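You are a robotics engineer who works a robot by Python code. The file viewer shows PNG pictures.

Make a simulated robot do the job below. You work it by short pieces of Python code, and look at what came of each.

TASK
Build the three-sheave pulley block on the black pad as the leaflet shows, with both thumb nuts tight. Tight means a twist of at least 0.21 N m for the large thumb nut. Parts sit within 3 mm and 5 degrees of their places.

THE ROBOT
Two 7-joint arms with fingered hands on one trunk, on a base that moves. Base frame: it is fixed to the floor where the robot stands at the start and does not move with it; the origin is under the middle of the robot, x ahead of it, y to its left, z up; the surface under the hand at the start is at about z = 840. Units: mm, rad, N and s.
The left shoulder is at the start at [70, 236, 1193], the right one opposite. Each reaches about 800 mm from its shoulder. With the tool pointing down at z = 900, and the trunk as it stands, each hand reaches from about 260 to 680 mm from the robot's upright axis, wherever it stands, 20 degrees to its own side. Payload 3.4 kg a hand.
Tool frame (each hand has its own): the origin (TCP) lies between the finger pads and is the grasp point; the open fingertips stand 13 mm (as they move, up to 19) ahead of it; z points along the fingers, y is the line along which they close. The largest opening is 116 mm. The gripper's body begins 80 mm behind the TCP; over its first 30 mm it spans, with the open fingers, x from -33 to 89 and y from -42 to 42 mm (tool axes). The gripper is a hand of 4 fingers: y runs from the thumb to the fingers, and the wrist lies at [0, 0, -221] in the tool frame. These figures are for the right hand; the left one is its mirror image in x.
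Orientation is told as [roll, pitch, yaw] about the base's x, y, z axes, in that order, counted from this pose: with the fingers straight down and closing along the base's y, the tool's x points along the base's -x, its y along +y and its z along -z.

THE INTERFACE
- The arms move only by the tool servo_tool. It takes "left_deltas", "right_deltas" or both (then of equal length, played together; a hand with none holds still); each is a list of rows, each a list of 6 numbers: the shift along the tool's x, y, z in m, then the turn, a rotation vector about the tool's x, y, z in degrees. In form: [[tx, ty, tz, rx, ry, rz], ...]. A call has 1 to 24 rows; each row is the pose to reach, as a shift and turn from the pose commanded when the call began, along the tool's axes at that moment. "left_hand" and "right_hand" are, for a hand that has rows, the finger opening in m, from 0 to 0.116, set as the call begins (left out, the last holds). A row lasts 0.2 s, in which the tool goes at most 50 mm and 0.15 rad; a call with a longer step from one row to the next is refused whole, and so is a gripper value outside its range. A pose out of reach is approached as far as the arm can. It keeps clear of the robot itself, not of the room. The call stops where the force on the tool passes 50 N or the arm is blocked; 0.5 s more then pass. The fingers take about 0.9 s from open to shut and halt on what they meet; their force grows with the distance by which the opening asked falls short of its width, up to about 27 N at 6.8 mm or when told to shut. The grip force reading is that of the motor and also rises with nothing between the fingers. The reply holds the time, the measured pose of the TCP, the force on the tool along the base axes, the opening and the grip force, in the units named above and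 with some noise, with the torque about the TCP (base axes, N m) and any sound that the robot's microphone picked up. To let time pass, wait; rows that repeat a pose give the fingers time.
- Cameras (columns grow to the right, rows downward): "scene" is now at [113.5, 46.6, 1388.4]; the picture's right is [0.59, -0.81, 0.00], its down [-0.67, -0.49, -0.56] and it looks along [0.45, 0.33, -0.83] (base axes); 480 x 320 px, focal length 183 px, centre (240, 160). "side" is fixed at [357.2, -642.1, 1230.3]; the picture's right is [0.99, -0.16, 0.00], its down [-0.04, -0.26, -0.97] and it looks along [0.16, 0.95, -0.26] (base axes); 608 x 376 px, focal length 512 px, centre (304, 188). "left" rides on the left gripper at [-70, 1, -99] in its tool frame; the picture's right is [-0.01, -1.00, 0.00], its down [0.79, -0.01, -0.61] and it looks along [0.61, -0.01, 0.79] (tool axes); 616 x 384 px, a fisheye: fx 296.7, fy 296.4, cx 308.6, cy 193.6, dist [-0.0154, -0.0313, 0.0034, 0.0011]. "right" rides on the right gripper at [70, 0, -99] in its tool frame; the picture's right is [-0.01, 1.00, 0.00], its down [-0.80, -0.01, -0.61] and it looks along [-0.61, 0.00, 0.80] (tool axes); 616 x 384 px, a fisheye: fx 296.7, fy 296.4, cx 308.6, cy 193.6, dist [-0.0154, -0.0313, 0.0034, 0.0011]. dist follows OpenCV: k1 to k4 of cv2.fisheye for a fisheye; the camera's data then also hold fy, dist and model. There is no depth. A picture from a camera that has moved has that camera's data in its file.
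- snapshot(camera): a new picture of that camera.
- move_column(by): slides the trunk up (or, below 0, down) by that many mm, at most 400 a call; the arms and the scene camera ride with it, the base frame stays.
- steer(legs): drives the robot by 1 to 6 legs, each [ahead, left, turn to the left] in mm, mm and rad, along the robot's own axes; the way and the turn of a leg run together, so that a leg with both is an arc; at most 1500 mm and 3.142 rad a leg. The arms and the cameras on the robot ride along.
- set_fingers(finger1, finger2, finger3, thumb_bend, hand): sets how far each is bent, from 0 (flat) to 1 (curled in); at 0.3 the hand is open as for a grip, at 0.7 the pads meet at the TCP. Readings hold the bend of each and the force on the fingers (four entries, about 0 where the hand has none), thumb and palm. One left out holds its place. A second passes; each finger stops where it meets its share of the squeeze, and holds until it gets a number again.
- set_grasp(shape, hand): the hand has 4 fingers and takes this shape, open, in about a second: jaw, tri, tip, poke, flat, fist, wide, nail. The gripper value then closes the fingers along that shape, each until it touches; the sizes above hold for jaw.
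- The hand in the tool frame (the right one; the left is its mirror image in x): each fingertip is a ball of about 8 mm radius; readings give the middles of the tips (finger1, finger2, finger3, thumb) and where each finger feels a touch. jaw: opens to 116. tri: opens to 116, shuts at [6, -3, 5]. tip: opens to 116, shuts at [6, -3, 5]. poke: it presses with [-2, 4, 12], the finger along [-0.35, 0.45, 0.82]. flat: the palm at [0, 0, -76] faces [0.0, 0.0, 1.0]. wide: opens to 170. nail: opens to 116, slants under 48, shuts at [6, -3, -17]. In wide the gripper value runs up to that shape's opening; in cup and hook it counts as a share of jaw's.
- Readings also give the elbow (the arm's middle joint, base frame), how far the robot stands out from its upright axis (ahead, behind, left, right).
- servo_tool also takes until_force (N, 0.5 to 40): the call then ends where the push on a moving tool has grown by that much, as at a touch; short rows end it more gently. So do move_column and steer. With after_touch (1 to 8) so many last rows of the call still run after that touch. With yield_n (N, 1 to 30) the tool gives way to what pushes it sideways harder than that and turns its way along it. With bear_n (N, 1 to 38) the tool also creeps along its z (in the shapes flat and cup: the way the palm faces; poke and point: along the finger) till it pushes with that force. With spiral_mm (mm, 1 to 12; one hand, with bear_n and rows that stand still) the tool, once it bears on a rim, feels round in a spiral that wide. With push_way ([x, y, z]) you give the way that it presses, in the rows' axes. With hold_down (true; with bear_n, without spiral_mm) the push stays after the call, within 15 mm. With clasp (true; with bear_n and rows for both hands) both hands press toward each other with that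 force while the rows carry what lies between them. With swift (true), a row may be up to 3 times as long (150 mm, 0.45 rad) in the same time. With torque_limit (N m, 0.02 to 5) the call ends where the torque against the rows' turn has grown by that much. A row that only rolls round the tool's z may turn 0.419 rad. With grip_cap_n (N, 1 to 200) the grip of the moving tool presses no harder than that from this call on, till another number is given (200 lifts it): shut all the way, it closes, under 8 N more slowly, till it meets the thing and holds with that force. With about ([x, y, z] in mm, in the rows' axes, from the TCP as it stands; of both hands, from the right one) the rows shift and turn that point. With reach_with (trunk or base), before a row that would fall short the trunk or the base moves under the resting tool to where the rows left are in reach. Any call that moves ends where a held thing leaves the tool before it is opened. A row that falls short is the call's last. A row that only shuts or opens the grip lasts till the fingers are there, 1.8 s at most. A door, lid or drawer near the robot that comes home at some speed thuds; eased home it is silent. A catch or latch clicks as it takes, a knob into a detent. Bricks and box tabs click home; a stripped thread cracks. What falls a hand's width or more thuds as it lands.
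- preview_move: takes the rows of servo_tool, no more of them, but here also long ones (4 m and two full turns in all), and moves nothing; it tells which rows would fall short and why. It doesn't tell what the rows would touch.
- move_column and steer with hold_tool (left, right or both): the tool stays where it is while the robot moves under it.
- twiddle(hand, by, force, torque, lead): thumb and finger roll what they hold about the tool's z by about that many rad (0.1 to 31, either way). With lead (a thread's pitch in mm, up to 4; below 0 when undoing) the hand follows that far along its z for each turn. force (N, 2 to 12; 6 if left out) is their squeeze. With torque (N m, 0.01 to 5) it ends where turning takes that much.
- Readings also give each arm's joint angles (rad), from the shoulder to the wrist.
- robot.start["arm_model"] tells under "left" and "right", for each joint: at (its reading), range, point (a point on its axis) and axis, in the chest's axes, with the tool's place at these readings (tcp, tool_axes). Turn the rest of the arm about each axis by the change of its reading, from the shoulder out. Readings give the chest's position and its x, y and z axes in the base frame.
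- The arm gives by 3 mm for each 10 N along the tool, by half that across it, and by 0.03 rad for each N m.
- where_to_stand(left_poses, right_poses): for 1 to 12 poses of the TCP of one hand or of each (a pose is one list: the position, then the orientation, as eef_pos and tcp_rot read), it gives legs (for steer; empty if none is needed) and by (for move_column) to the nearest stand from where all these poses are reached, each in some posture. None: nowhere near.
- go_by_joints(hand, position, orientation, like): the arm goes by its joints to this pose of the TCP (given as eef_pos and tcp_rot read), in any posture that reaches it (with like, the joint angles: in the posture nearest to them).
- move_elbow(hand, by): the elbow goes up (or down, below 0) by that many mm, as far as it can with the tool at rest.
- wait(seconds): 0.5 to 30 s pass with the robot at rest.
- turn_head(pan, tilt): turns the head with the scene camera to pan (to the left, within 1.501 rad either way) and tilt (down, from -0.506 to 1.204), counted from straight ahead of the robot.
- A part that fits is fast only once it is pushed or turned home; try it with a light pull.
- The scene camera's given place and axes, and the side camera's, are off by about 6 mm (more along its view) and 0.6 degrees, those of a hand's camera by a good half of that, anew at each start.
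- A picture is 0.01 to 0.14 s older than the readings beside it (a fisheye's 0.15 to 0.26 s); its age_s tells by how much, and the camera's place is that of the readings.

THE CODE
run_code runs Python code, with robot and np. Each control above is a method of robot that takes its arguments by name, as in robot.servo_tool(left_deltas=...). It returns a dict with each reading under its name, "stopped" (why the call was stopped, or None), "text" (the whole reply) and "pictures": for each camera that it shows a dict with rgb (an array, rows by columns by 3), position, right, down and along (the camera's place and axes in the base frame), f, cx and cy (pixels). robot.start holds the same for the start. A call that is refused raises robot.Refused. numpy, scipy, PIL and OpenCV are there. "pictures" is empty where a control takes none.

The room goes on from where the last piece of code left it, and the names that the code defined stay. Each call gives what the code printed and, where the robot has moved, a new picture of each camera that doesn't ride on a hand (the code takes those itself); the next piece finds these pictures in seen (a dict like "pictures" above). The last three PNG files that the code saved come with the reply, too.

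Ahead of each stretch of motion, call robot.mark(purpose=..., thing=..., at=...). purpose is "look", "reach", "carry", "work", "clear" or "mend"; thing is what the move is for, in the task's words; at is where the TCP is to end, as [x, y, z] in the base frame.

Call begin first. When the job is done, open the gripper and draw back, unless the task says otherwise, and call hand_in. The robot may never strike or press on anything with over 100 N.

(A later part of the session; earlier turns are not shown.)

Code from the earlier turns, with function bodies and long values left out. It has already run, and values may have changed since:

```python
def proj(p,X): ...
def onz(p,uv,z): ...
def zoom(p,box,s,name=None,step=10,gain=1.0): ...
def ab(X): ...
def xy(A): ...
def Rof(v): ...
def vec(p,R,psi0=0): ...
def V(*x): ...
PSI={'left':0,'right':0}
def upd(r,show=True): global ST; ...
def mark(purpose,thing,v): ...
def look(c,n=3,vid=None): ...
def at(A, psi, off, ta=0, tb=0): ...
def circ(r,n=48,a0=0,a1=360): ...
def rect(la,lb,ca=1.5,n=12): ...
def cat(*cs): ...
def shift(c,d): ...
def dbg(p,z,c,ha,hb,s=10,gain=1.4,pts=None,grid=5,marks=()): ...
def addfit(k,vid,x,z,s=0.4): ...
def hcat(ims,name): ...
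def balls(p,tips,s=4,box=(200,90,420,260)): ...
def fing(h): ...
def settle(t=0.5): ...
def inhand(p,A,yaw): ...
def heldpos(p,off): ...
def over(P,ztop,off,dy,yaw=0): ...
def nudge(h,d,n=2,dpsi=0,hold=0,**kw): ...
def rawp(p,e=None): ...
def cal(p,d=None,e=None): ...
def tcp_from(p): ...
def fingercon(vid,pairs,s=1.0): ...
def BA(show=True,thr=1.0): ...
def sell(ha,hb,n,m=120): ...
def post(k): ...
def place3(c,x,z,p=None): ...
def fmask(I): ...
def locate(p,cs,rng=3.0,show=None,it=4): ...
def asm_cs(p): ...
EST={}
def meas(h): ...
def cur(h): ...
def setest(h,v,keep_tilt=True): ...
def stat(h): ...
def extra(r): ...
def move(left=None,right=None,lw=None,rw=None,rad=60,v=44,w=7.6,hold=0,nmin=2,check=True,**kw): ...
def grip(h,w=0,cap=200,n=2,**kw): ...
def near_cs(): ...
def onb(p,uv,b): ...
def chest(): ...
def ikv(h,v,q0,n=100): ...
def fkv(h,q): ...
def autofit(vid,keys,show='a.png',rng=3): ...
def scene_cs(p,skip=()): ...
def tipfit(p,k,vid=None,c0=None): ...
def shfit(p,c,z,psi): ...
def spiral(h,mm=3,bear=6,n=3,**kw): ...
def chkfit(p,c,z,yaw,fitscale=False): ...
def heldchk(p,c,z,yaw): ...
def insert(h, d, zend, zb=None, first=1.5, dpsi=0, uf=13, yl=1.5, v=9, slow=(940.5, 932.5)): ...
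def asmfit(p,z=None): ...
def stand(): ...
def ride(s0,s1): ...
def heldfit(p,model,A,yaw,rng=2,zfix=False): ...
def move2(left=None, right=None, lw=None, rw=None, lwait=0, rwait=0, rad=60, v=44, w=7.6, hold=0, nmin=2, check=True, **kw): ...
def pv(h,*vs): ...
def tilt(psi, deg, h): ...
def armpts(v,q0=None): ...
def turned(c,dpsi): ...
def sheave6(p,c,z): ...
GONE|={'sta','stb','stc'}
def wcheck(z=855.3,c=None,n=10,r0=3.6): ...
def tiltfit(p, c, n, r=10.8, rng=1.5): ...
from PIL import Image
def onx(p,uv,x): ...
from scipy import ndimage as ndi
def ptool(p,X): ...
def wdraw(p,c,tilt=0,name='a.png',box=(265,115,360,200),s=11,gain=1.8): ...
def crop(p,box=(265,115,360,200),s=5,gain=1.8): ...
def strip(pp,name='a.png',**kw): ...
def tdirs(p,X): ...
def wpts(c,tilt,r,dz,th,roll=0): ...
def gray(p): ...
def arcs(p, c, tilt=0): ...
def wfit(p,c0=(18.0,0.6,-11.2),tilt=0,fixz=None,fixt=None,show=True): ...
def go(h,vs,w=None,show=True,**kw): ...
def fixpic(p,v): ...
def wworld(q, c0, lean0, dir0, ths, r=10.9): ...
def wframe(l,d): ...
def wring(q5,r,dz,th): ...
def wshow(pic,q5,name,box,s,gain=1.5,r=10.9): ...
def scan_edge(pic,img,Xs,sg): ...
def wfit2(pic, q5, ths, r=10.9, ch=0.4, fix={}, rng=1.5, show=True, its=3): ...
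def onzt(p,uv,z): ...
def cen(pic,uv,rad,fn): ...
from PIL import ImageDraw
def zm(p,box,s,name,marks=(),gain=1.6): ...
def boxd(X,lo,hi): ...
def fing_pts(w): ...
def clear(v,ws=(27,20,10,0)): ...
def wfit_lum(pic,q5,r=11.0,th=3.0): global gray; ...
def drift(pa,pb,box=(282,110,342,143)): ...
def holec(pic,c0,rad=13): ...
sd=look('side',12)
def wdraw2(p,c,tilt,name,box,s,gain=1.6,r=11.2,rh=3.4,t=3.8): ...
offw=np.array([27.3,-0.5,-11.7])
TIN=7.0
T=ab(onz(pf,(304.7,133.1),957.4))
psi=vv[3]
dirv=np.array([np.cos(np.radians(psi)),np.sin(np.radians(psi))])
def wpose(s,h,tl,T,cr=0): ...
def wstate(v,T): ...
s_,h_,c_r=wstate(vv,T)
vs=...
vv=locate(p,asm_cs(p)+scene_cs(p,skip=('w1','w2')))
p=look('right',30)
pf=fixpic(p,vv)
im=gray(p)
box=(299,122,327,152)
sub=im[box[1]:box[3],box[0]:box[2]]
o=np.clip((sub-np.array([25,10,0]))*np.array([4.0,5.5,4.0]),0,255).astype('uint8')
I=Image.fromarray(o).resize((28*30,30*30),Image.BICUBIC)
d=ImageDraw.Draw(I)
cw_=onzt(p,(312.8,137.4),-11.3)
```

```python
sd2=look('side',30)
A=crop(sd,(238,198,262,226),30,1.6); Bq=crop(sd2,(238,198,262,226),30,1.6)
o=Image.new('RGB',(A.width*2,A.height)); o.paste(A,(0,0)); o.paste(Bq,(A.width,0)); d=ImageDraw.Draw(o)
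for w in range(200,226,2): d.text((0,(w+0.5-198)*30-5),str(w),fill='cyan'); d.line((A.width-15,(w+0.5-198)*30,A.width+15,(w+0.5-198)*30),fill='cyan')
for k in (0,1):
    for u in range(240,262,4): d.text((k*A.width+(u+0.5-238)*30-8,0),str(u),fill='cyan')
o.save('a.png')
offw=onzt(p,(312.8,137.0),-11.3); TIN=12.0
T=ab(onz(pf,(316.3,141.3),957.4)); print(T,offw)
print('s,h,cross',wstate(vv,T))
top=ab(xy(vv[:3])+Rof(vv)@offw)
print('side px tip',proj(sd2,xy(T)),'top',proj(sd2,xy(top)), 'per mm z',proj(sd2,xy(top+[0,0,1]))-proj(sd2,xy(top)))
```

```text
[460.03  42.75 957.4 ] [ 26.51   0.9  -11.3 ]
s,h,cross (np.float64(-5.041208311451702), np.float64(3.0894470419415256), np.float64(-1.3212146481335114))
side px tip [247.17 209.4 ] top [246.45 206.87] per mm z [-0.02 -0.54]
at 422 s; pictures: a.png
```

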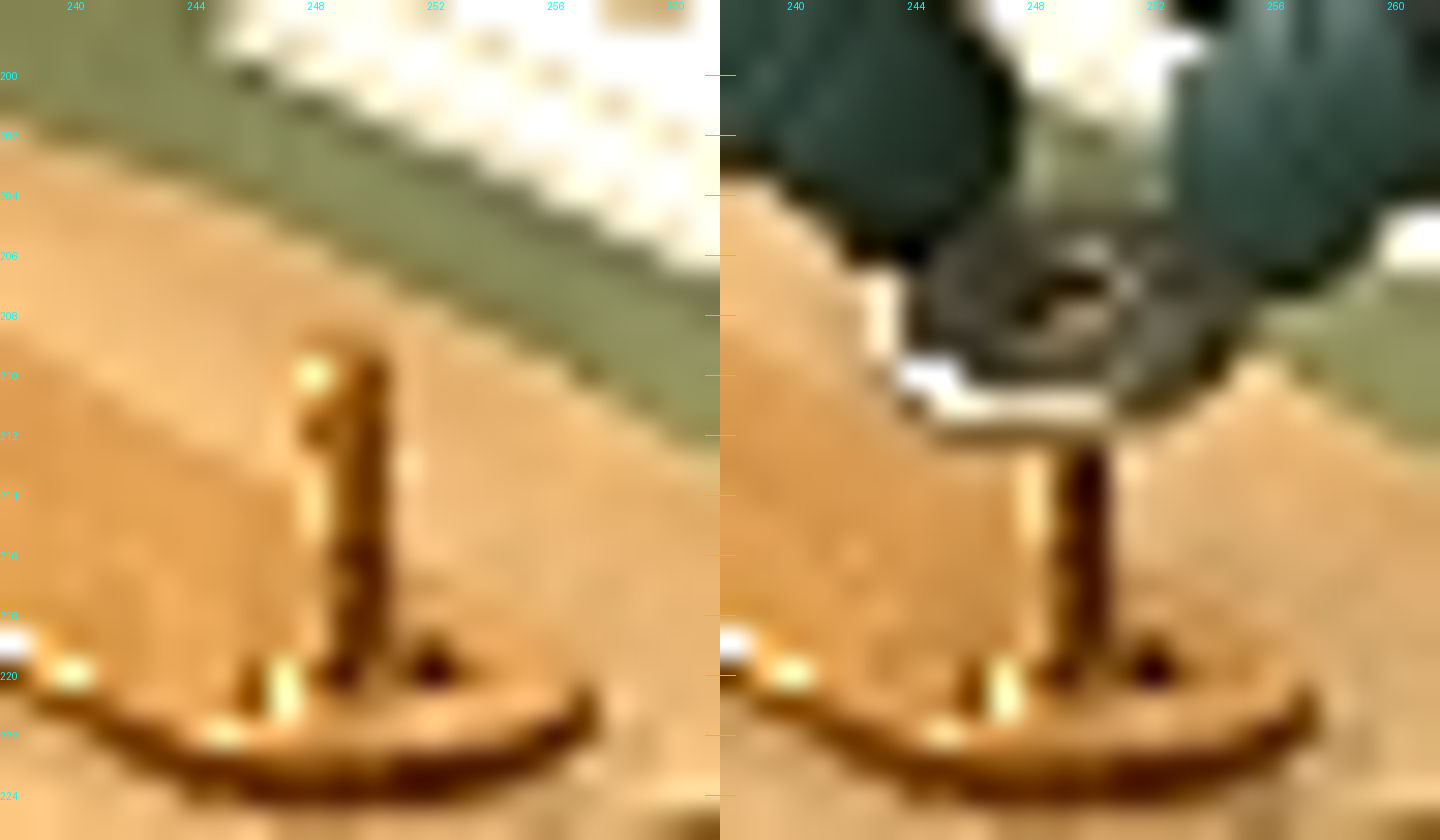

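```python
c_=cur('right'); crs=np.array([-dirv[1],dirv[0]])
vs=[c_+V(*(dirv*s+crs*k),h) for s,h,k in ((2.0,-0.1,1.3),(3.2,-1.0,1.3),(4.4,-2.6,1.3),(4.9,-3.9,1.3))]
mark('carry','washer',vs[-1])
r=go('right',vs)
fing('right')
p=look('right',20)
zoom(p,(272,75,357,175),10,'a.png',gain=1.6)
zoom(look('side',10),(225,185,275,235),18,'b.png',gain=1.5)
```

```text
STOPPED stopped in row 4 (right hand): the held thing left the tool; the commanded pose is now the measured one
right t 423.6 [479.1, 55.5, 954.1, 40.4, 5.4, 4.5] F [-1.1 -0.5 -0.5] T [ 0.   -0.01  0.  ] w 0.0 g 3.5 stop stopped in row 4 (right hand): the held thing left the tool; the commanded pose is now the measured one
['stopped in row 4 (right hand): the held thing left the tool; the commanded pose is now the measured one']
  nail tips [[19.6, 7.6, -17.2], [-19.3, 5.9, -15.8], [-19.1, -5.8, -15.9], [19.1, -7.2, -16.6]] bend [0.75, 0.76, 0.76, 0.54] ff [0.1, 0.1, 0.0, 0.0, 0.0, 0.0] []
at 424 s; pictures: scene, side, a.png, b.png
```

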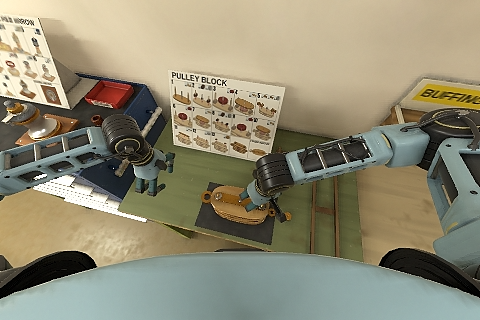

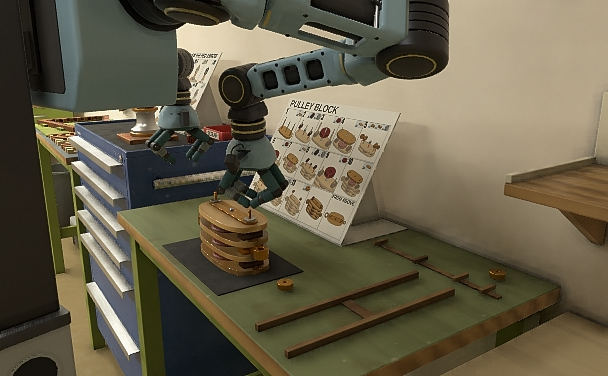

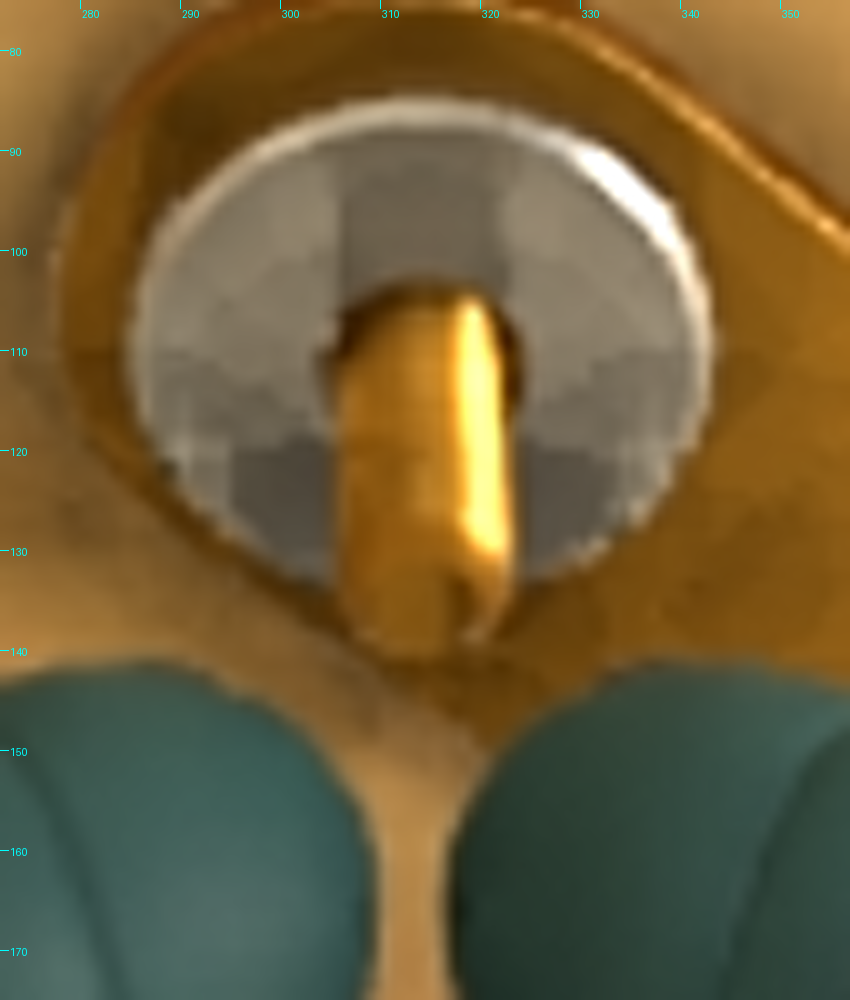

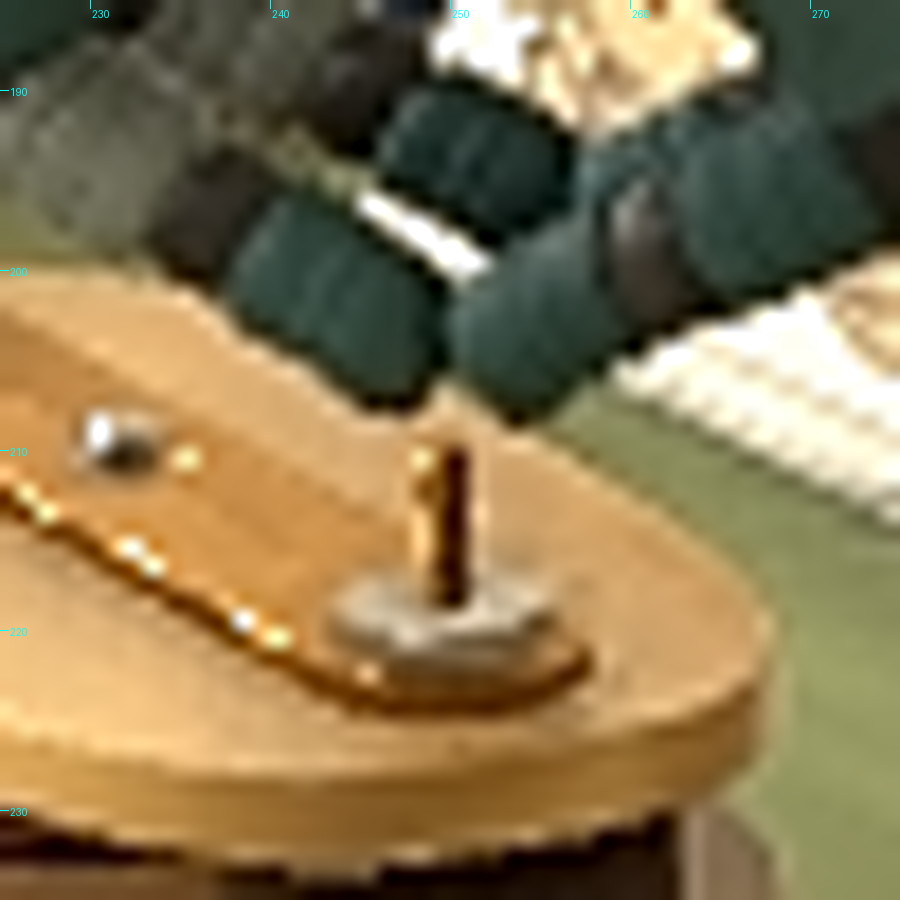

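```python
m=meas('right'); print(m)
e=V(*m); e[:3]+=np.array([-0.3,1.2,0.3]); EST['right']=e; PSI['right']=e[3]
NN=np.array([472.6,-56.2,853.5])
hN=V(NN[0],NN[1]-2,922,90,0,0)
c_=cur('right')
mark('reach','thumb nut',V(NN[0],NN[1],854.8,90))
pv('right',c_+V(0,-8,16,5),V(474,-20,966,72,1,1),hN)
move2(right=[c_+V(0,-8,16,5),V(474,-30,964,76,1,1),hN],rad=30,grip_cap_n=200)
r=robot.set_grasp(shape='tip',hand='right'); upd(r,False); stat('right'); fing('right')
p=look('right',12)
GONE=set(GONE)|{'w1','w2'} if not isinstance(GONE,list) else GONE+['w1','w2']
vv=locate(p,scene_cs(p)+asm_cs(p)); print(vv,cur('right'))
pf=fixpic(p,vv)
Image.fromarray(np.clip(gray(p)*1.2,0,255).astype('uint8')).resize((1232,768),Image.LANCZOS).save('a.png')
dbg(pf,853.5,NN[:2],24,24,s=18,gain=1.3).save('b.png')
```

```text
[479.11  55.46 954.09  40.42   5.43   4.47]
[[473.0, -58.0, 922.0, 90.0, 0.0, 0.0]] every row is in reach
right fingertips at the last pose, as now bent (base frame): [[456.0, 125.0, 940.0], [441.0, 160.0, 939.0], [452.0, 165.0, 939.0], [469.0, 131.0, 940.0]]
right t 426.2 [474.2, -59.4, 924.3, 90.0, -0.1, 0.1] F [-0.2 -0.8  0.6] T [ 0.02 -0.04 -0.01] w 0.0 g 27.3 stop None
right t 427.1 [474.2, -59.2, 924.3, 90.0, -0.1, 0.1] F [ 0.6 -0.2  0. ] T [ 0.03 -0.01 -0.02] w 114.0 g 0.1 stop None
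  tip tips [[19.0, 60.1, 6.1], [-19.3, 60.4, 6.4], [-19.4, -59.8, 6.0], [18.6, -64.0, 5.0]] bend [0.34, 0.34, 0.34, 0.3] ff [0.0, 0.0, 0.0, 0.0, 0.0, 0.1] []
  locate: e [ 0.1   0.4  -0.79 -0.01 -0.    0.04] inliers 63 / 90
[473.74 -58.1  923.22  90.04  -0.05   0.17] [472.99 -58.49 922.57  90.     0.     0.  ]
at 427 s; pictures: scene, side, a.png, b.png
```

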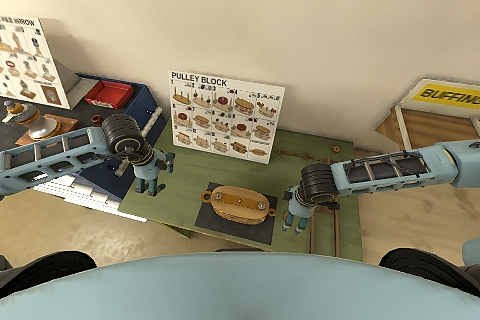

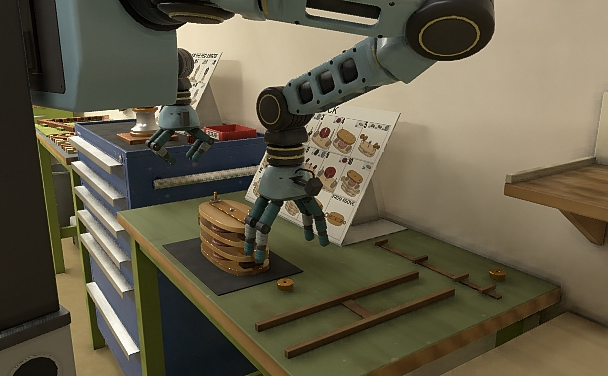

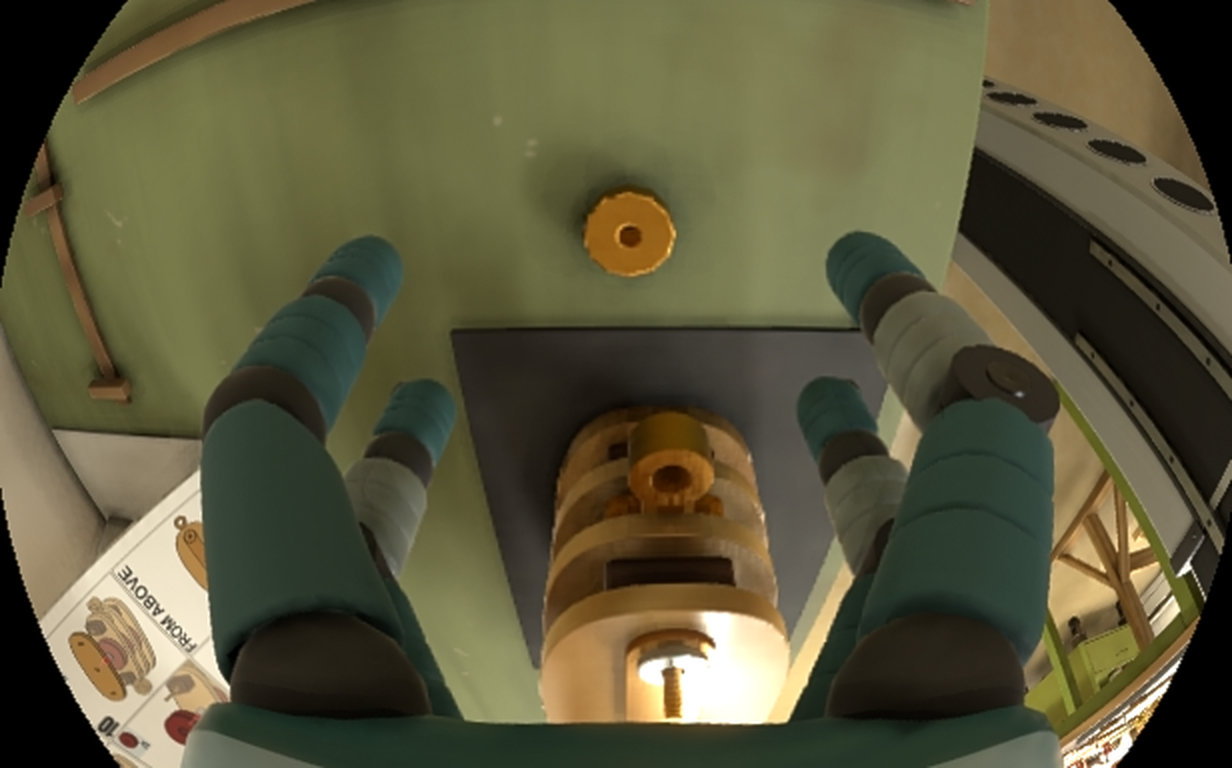

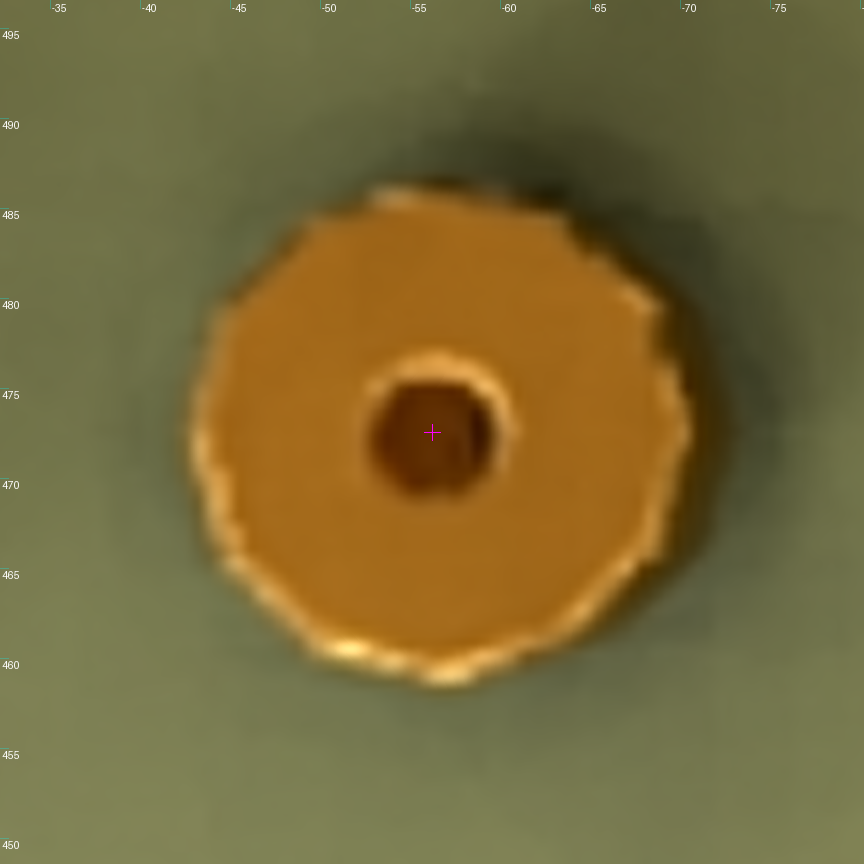

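```python
zoom(p,(320,315,355,362),20,'c.png',gain=1.0)
NN=np.array([472.4,-56.5,853.5])
e=cur('right'); e[:3]+=0.6*(vv[:3]-e[:3]); EST['right']=e
gN=at(NN,90,np.array([0,0.7,1.8])); print(gN)
mark('reach','thumb nut',gN)
go('right',[e+(gN-e)*s for s in (0.1,0.32,0.6,0.85,0.97,1.0)],w=26)
fing('right')
p=look('right',12); P,R=tcp_from(p); print(vec(P,R,90))
zoom(p,(235,110,395,250),7,'a.png',gain=1.4)
```

```text
[473.1 -56.5 855.3  90.    0.    0. ]
right t 428.9 [473.3, -56.1, 854.6, 90.0, -0.1, 0.2] F [ 1.  -0.8  0.1] T [0.01 0.02 0.  ] w 25.1 g 0.1 stop None
  tip tips [[19.0, 18.3, 4.4], [-19.3, 19.6, 4.0], [-19.0, -18.6, 4.0], [18.9, -19.2, 3.9]] bend [0.63, 0.62, 0.63, 0.62] ff [0.1, 0.1, 0.0, 0.1, 0.1, 0.0] []
[472.5  -55.66 855.28  89.98  -0.09   0.23]
at 429 s; pictures: scene, side, c.png, a.png
```

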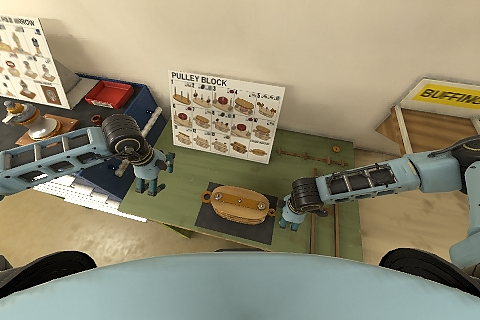

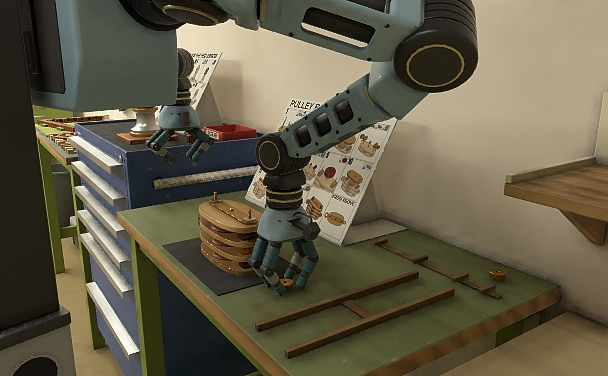

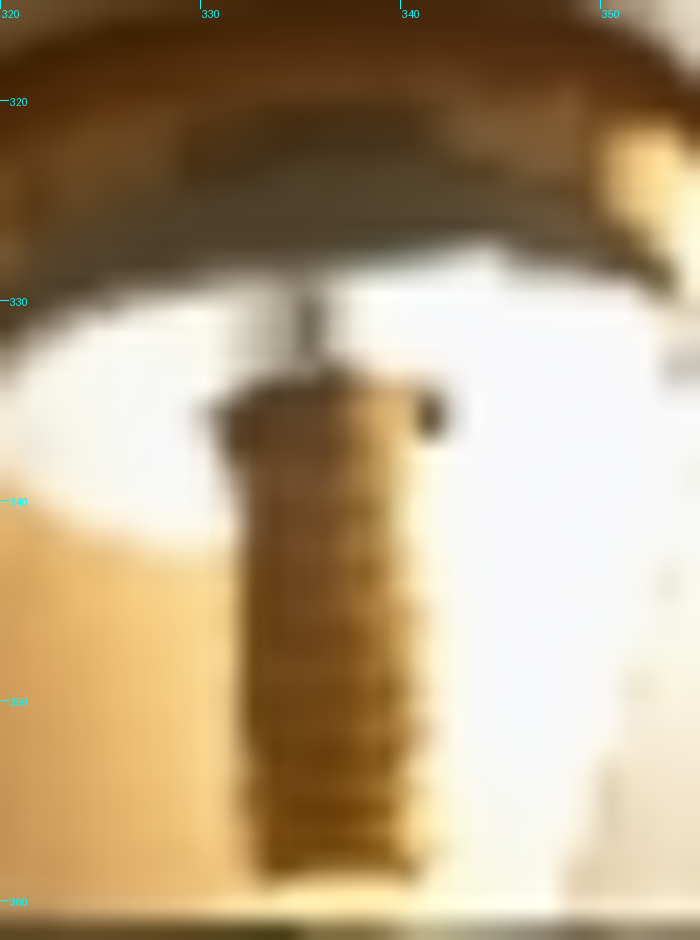

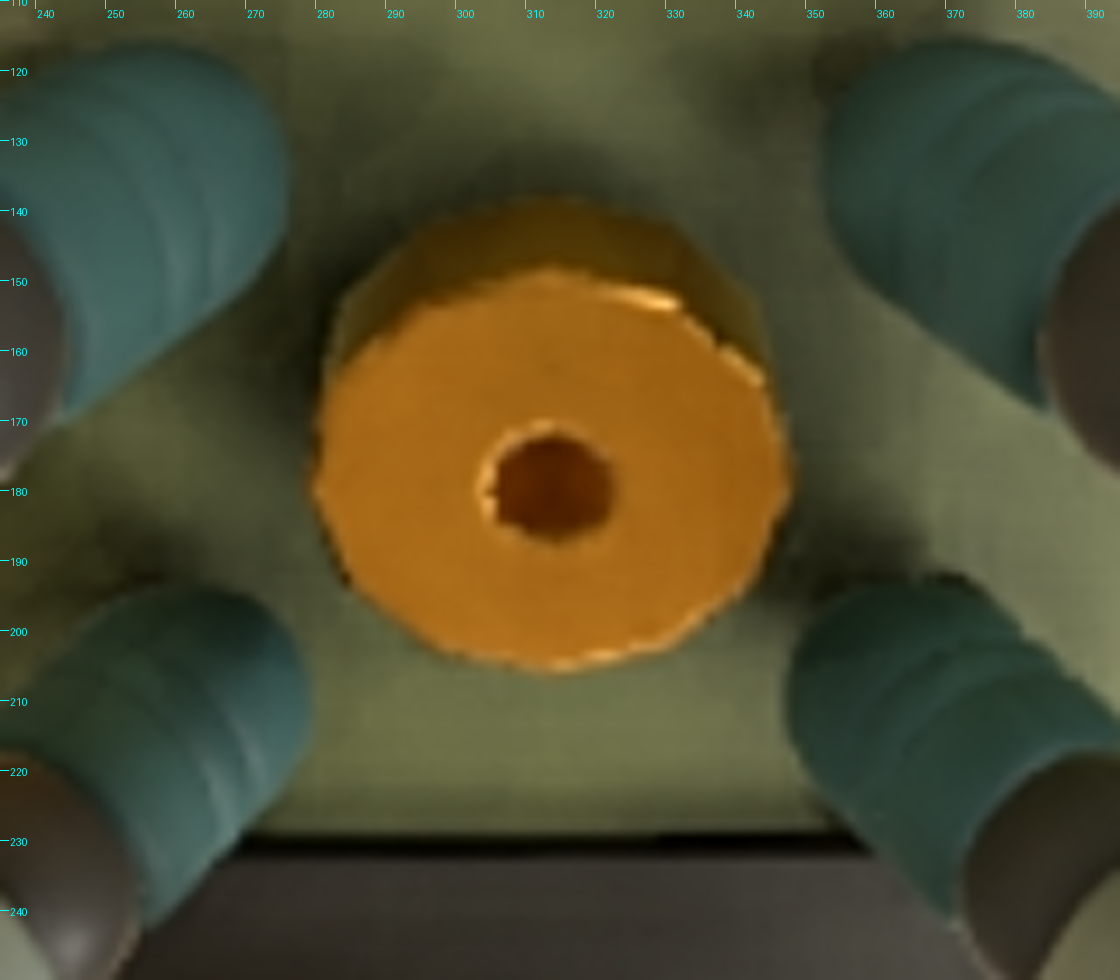

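```python
c_=cur('right')
go('right',[c_+V(0,-0.6,0)]*3,w=0,grip_cap_n=200)
fing('right')
p=look('right',12); P,R=tcp_from(p); print(vec(P,R,90))
zoom(p,(235,110,395,250),7,'a.png',gain=1.4)
```

```text
right t 431.0 [471.6, -57.3, 854.0, 90.0, -0.1, 0.1] F [ 0.2  0.1 -0.1] T [0.03 0.02 0.  ] w 0.1 g 24.5 stop None
  tip tips [[19.3, 5.3, 3.5], [-18.6, 5.1, 4.5], [-19.1, -0.5, 1.7], [20.5, -1.0, 1.5]] bend [0.71, 0.71, 0.74, 0.73] ff [0.0, 0.0, 0.1, 0.0, 0.0, 0.0] []
[471.26 -57.36 854.54  89.96  -0.1    0.12]
at 431 s; pictures: scene, side, a.png
```

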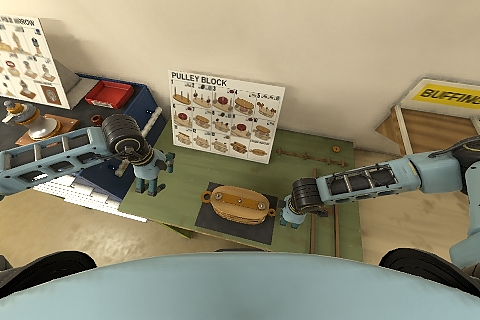

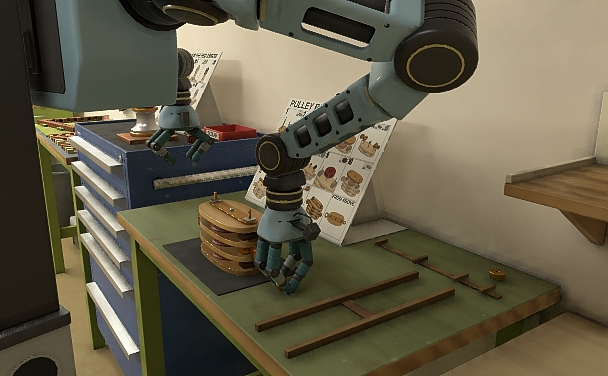

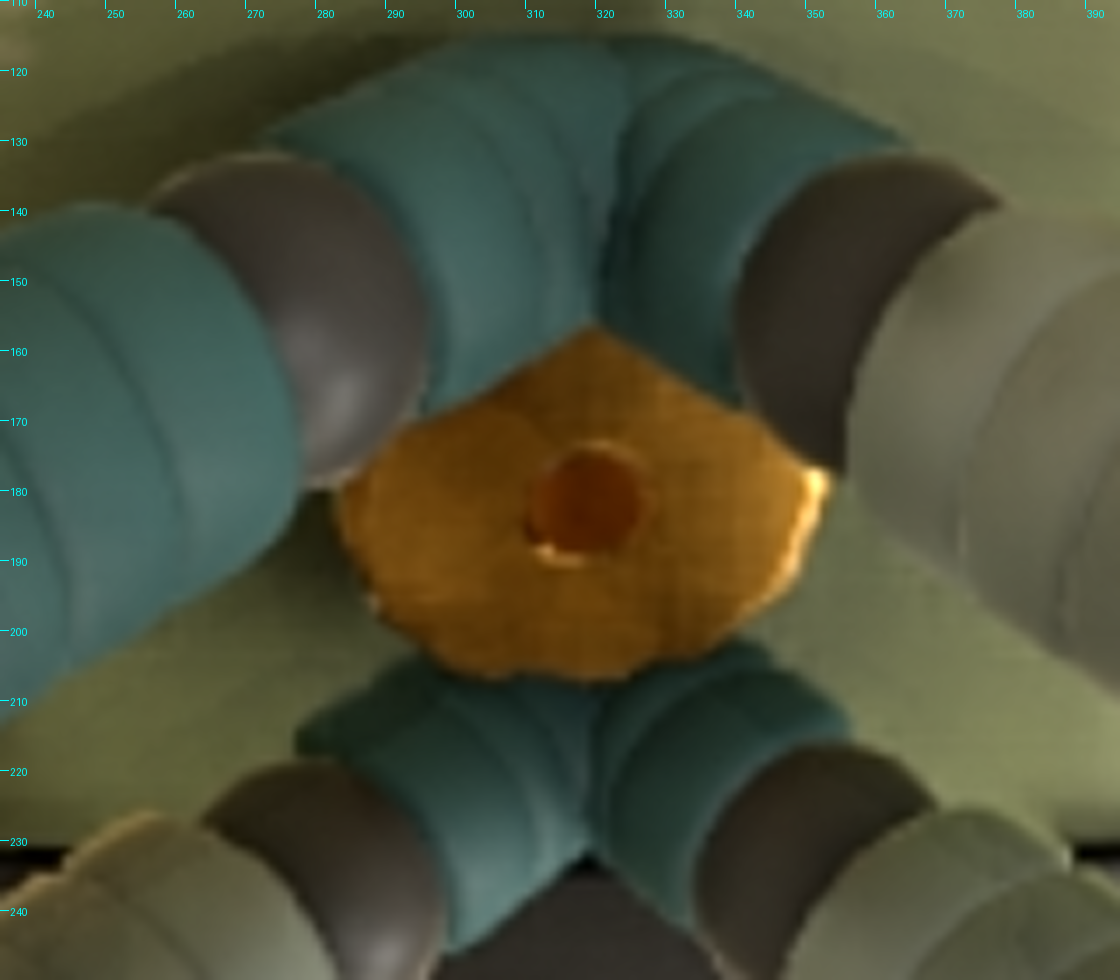

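```python
p0=p
c_=cur('right')
mark('carry','thumb nut',c_+V(0,0,5))
go('right',[c_+V(0,0,2.5),c_+V(0,0,5)],w=0)
fing('right')
p=look('right',12); P,R=tcp_from(p); print(vec(P,R,90))
strip([p0,p],s=6,box=(260,130,380,240),gain=1.5)
sd=look('side',12); u=proj(sd,xy(NN)); zoom(sd,(int(u[0])-25,int(u[1])-25,int(u[0])+25,int(u[1])+20),18,'b.png',gain=1.6)
```

```text
right t 431.8 [472.6, -58.1, 860.1, 90.0, -0.1, 0.1] F [ 0.6 -0.4 -1. ] T [ 0.    0.01 -0.04] w 0.1 g 26.6 stop None
  tip tips [[19.3, 5.3, 3.5], [-18.6, 5.1, 4.5], [-19.1, -0.5, 1.7], [19.2, 0.5, 1.7]] bend [0.71, 0.72, 0.74, 0.73] ff [0.1, 0.0, 0.0, 0.0, 0.0, 0.1] []
[472.85 -58.63 860.79  89.91  -0.07   0.16]
at 432 s; pictures: scene, side, a.png, b.png
```

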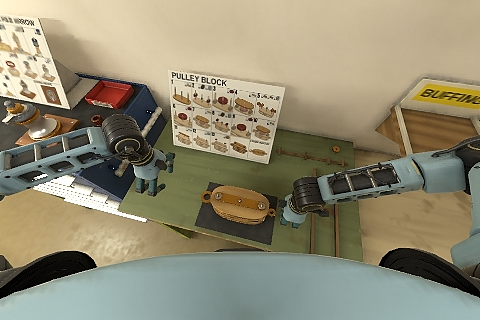

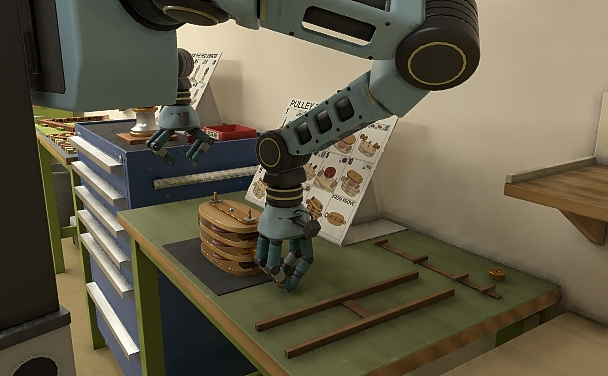

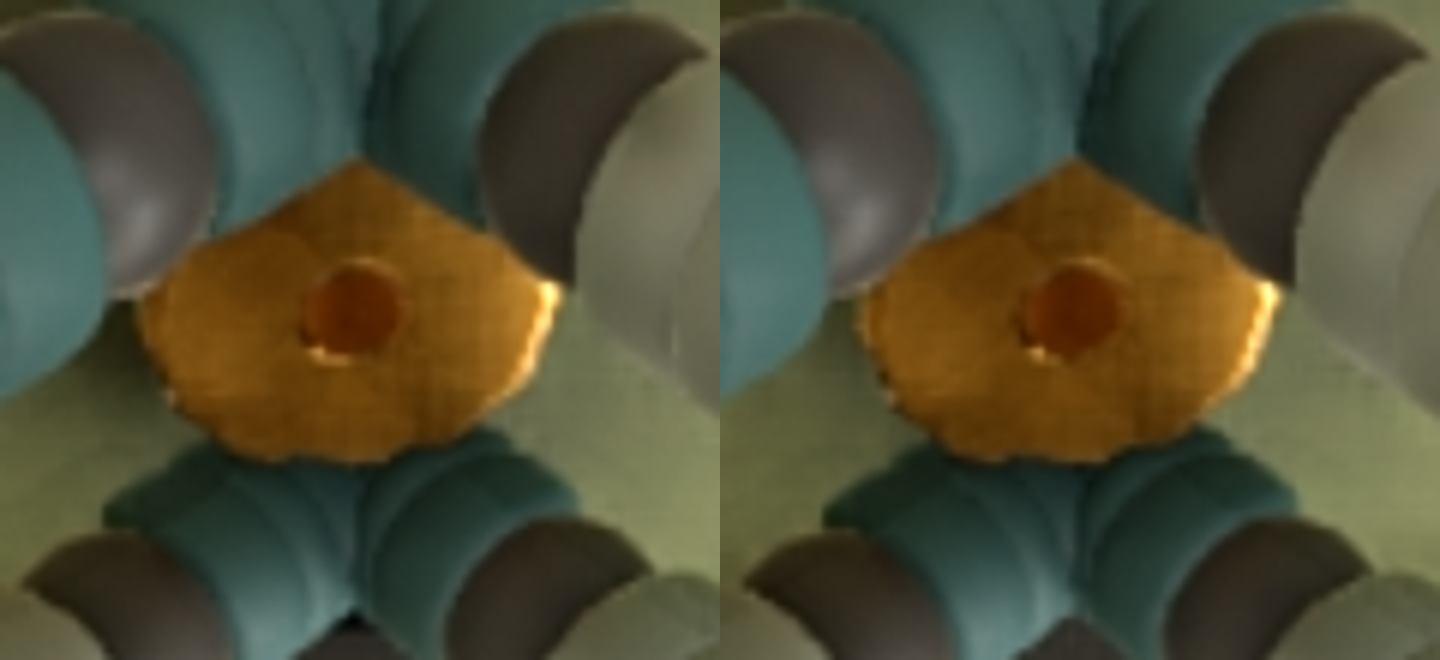

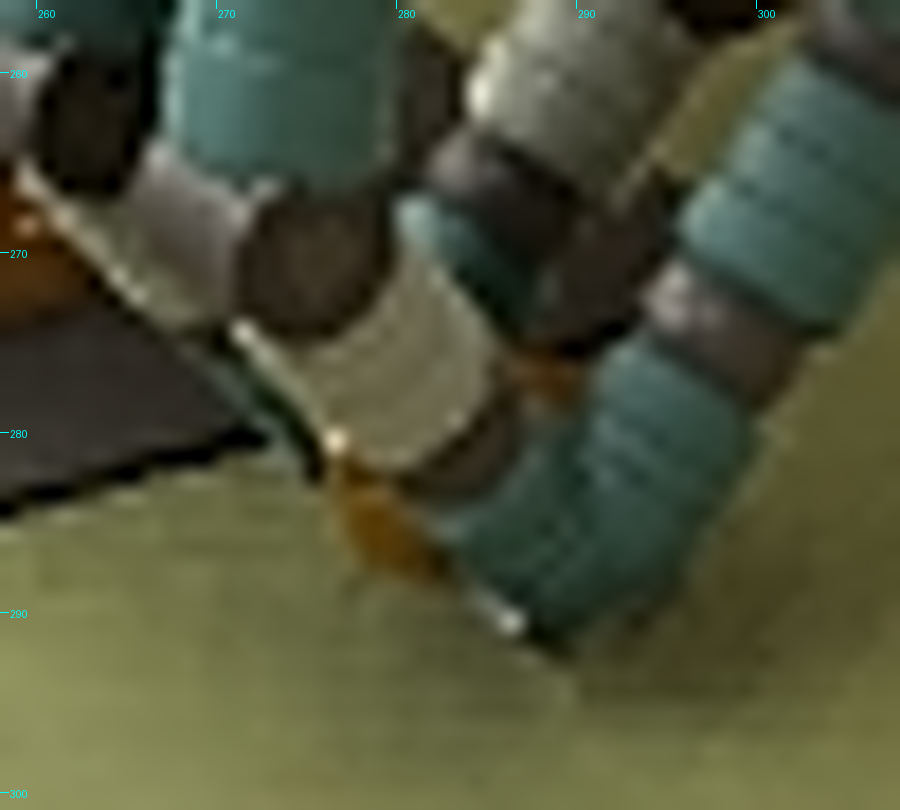

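```python
offn=onzt(p,(318.6,181.6),0.6); print(offn)
offb=offn+np.array([0,0,13.5])
SL=np.array([461.0,184.6,957.4])
hv=at(SL+np.array([0,0,4.5]),90,offb); print(hv)
mark('carry','thumb nut',hv)
c_=cur('right')
move2(right=[c_+V(-2,5,70),V(466,-5,988,90),V(463.5,150,984,90),hv],v=40,rad=45,rw=0)
fing('right')
p=look('right',16)
vv=locate(p,asm_cs(p)+scene_cs(p)); print(vv,cur('right'))
pf=fixpic(p,vv)
Image.fromarray(np.clip(gray(p)*1.2,0,255).astype('uint8')).resize((1232,768),Image.LANCZOS).save('a.png')
sd=look('side',20); zoom(sd,(195,165,245,215),18,'b.png',gain=1.5)
pl=look('left',16); u=proj(pl,xy(SL))
zoom(pl,(int(u[0])-40,int(u[1])-35,int(u[0])+40,int(u[1])+40),11,'c.png',gain=1.4)
```

```text
[0.22 3.37 0.6 ]
[464.37 184.82 976.    90.     0.     0.  ]
right t 434.3 [464.0, 185.4, 975.2, 90.0, -0.2, -0.1] F [-0.1  0.9 -0.9] T [-0.01  0.    0.01] w 0.1 g 27.0 stop None
  tip tips [[19.3, 5.3, 3.5], [-18.6, 5.1, 4.5], [-19.1, -0.5, 1.7], [19.2, 0.5, 1.7]] bend [0.71, 0.71, 0.74, 0.73] ff [0.1, 0.0, 0.0, 0.1, 0.1, 0.0] []
  locate: e [ 0.97  1.23  0.73  0.01 -0.01  0.  ] inliers 54 / 67
[464.26 187.51 975.9   89.95  -0.21  -0.02] [464.28 184.98 975.81  90.     0.     0.  ]
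at 434 s; pictures: scene, side, a.png, b.png, c.png
```

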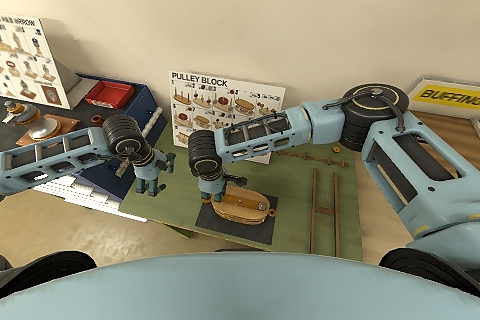

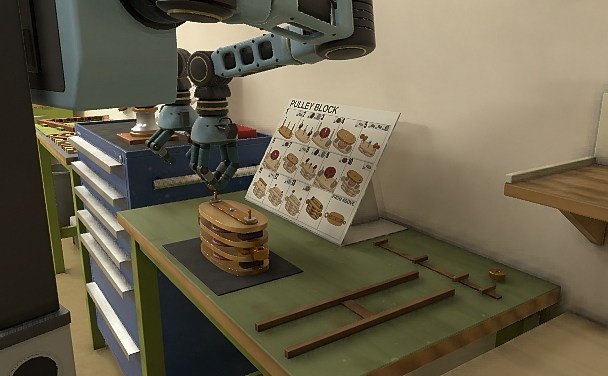

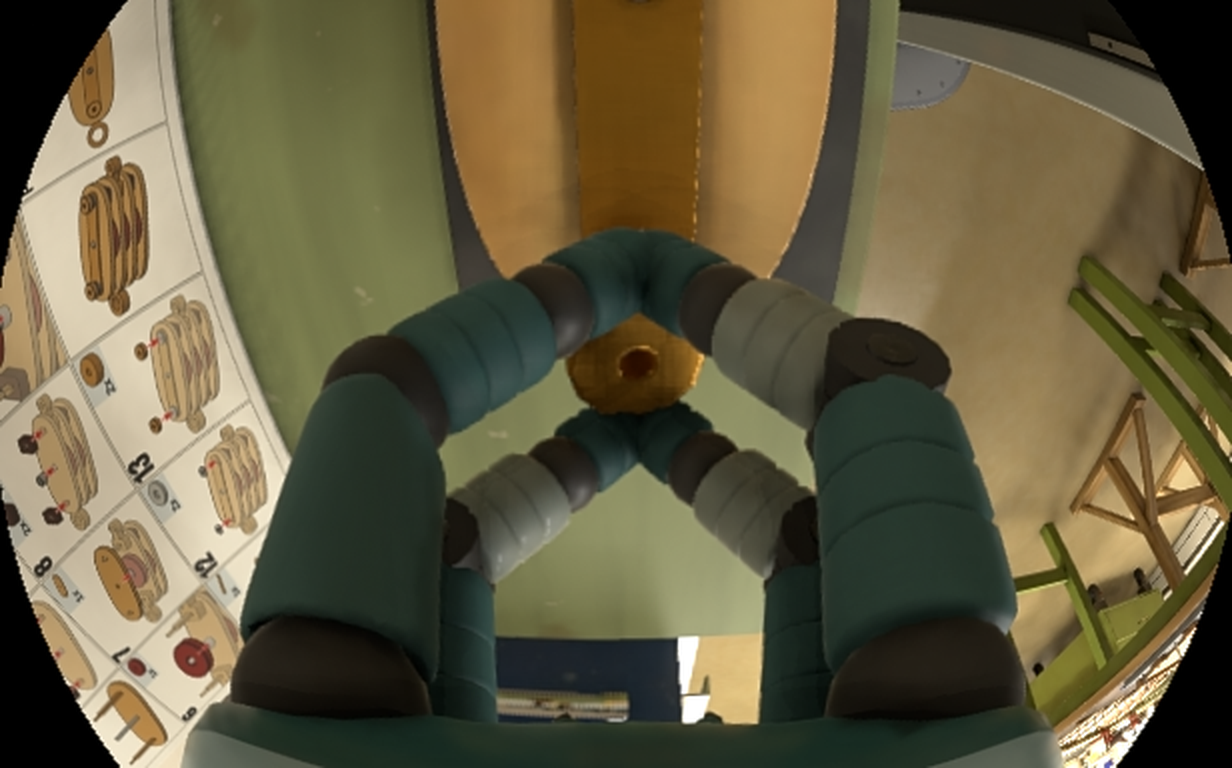

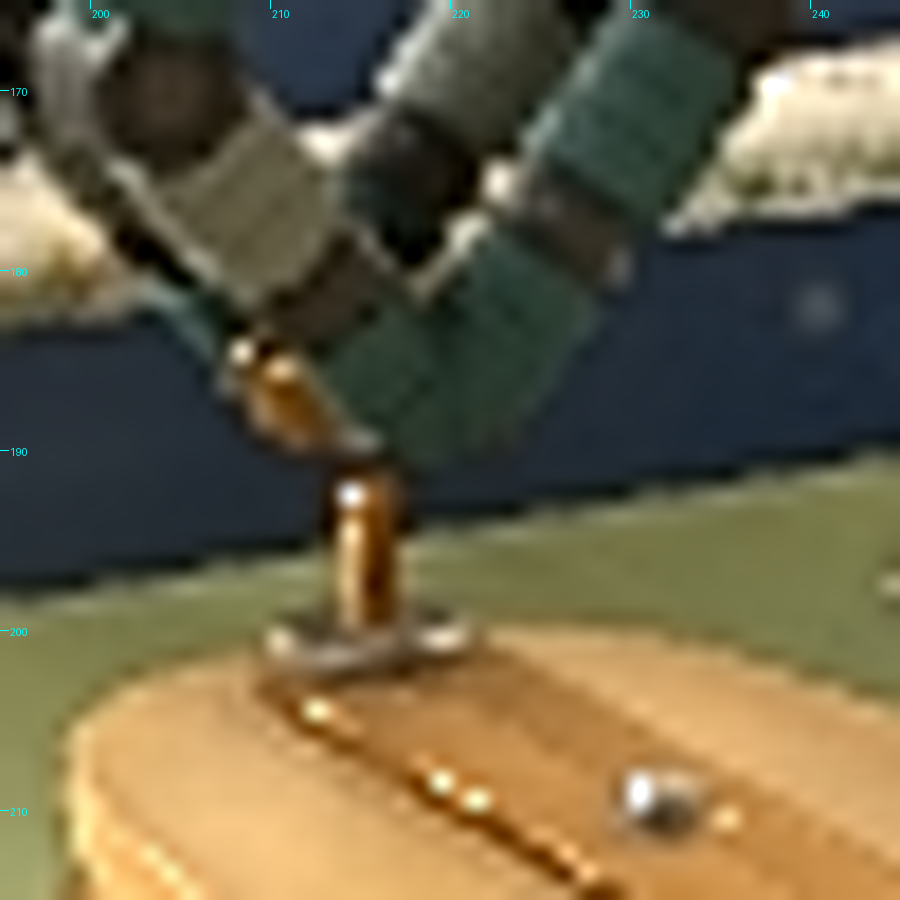

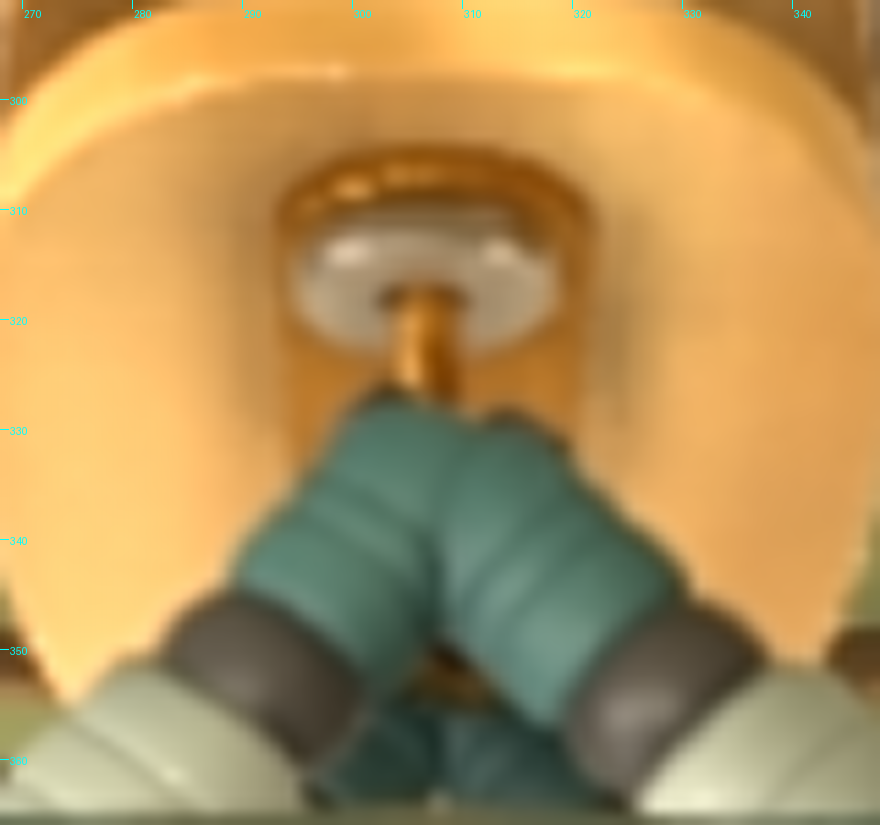

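```python
zoom(p,(280,0,360,30),14,'a.png',gain=1.4)
im=gray(p)
def edge_u(img,v,u0,u1,sg=0):
    row=img[v,u0:u1]; d=np.gradient(ndi.gaussian_filter1d(row,0.7)); d=np.abs(d) if sg==0 else sg*d
    k=np.argmax(d[1:-1])+1; den=d[k-1]-2*d[k]+d[k+1]
    return u0+k+(0.5*(d[k-1]-d[k+1])/den if den<0 else 0)
bl=im[...,2]
for v_ in (10,40,70,100):
    a1=edge_u(bl,v_,280,296,-1); a2=edge_u(bl,v_,343,358,+1)
    X1=ab(onz(pf,(a1,v_),936.5));X2=ab(onz(pf,(a2,v_),936.5)); print(v_,round(a1,1),round(a2,1),X1.round(1),X2.round(1),((X1+X2)/2).round(2))
Nb=ab(xy(vv[:3])+Rof(vv)@offb); print('nut bottom',Nb, holec(p,(318.6,181.6),11))
A=crop(sd,(203,176,227,204),34,1.7); d=ImageDraw.Draw(A)
for w in range(178,204,2): d.text((0,(w+0.5-176)*34-5),str(w),fill='cyan')
for u in range(204,227,2): d.text(((u+0.5-203)*34-8,0),str(u),fill='cyan'); d.line(((u+0.5-203)*34,12,(u+0.5-203)*34,24),fill='cyan')
A.save('b.png')
for z in (940,957.4,962,975): print(z,proj(sd,xy((SL[0],SL[1],z))))
print('per a',proj(sd,xy(SL+[1,0,0]))-proj(sd,xy(SL)),'per b',proj(sd,xy(SL+[0,1,0]))-proj(sd,xy(SL)))
sg=gray(sd)
np.set_printoptions(linewidth=220)
print(np.arange(204,220))
for w in range(182,200): print(w,(sg[w,204:220,0]-sg[w,204:220,2]).round().astype(int))
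```

```text
10 284.9 350.4 [473.7 119.4 936.5] [444.7 119.3 936.5] [459.21 119.37 936.5 ]
40 288.8 351.0 [472.3 134.  936.5] [444.2 133.9 936.5] [458.25 133.95 936.5 ]
70 287.4 347.4 [473.4 148.7 936.5] [445.4 148.7 936.5] [459.41 148.71 936.5 ]
100 289.2 347.0 [473.1 164.  936.5] [445.  164.1 936.5] [459.04 164.05 936.5 ]
nut bottom [460.84 187.29 961.81] (np.float64(318.23046279310796), np.float64(182.59440473352052), np.float64(214.85938316779925))
940 [214.36 200.08]
957.4 [213.97 191.72]
962 [213.86 189.5 ]
975 [213.56 183.19]
per a [ 0.46 -0.07] per b [-0.21 -0.11]
[204 205 206 207 208 209 210 211 212 213 214 215 216 217 218 219]
182 [-8 -8 -3  4 12 16 15 14 13 12 10  6  2  2  3  1]
183 [-10  -9  -5   5  18  22  20  15  11   8   5   2   0  -1  -1  -2]
184 [-11 -10  -5   9  27  28  33  22  10   4   1  -1  -1  -1  -2  -2]
185 [-12 -11  -6  10  32  49  51  36  15   2  -1  -2  -1  -2  -2  -2]
186 [-12 -11  -7   6  28  53  62  50  26   7   0  -1  -1  -1  -2  -2]
187 [-12 -12 -10  -1  19  45  62  58  39  17   4   0  -1  -1  -1  -2]
188 [-12 -12 -12  -7   6  29  48  54  44  27  11   2   0   0  -1  -1]
189 [-12 -12 -12 -11  -4   9  23  32  32  24  15   7   3   1   0  -2]
190 [-12 -12 -12 -12 -10  -5   1   7  10  13  16  16  11   5   0  -4]
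191 [-11 -11 -11 -11 -11 -10  -9  -6  -1  14  30  36  26  11   0  -6]
192 [-11 -11 -11 -11 -11 -11 -10  -9   0  24  52  60  42  15  -2  -8]
193 [-11 -11 -11 -11 -10 -10 -10  -8   2  27  62  70  49  19   2  -2]
194 [-10 -10 -10  -9  -8  -8  -7  -4   6  32  62  70  51  26  13  11]
195 [-8 -6 -4 -2  0  2  4  7 16 37 62 68 53 35 25 24]
196 [ 2  6  9 12 14 17 19 22 27 43 61 65 49 39 31 29]
197 [18 21 24 25 27 28 28 29 32 43 59 51 52 39 31 29]
198 [28 29 30 31 31 31 31 29 30 39 54 59 50 36 27 26]
199 [31 32 32 32 33 34 32 28 26 33 45 49 43 32 26 26]
at 434 s; pictures: a.png, b.png
```

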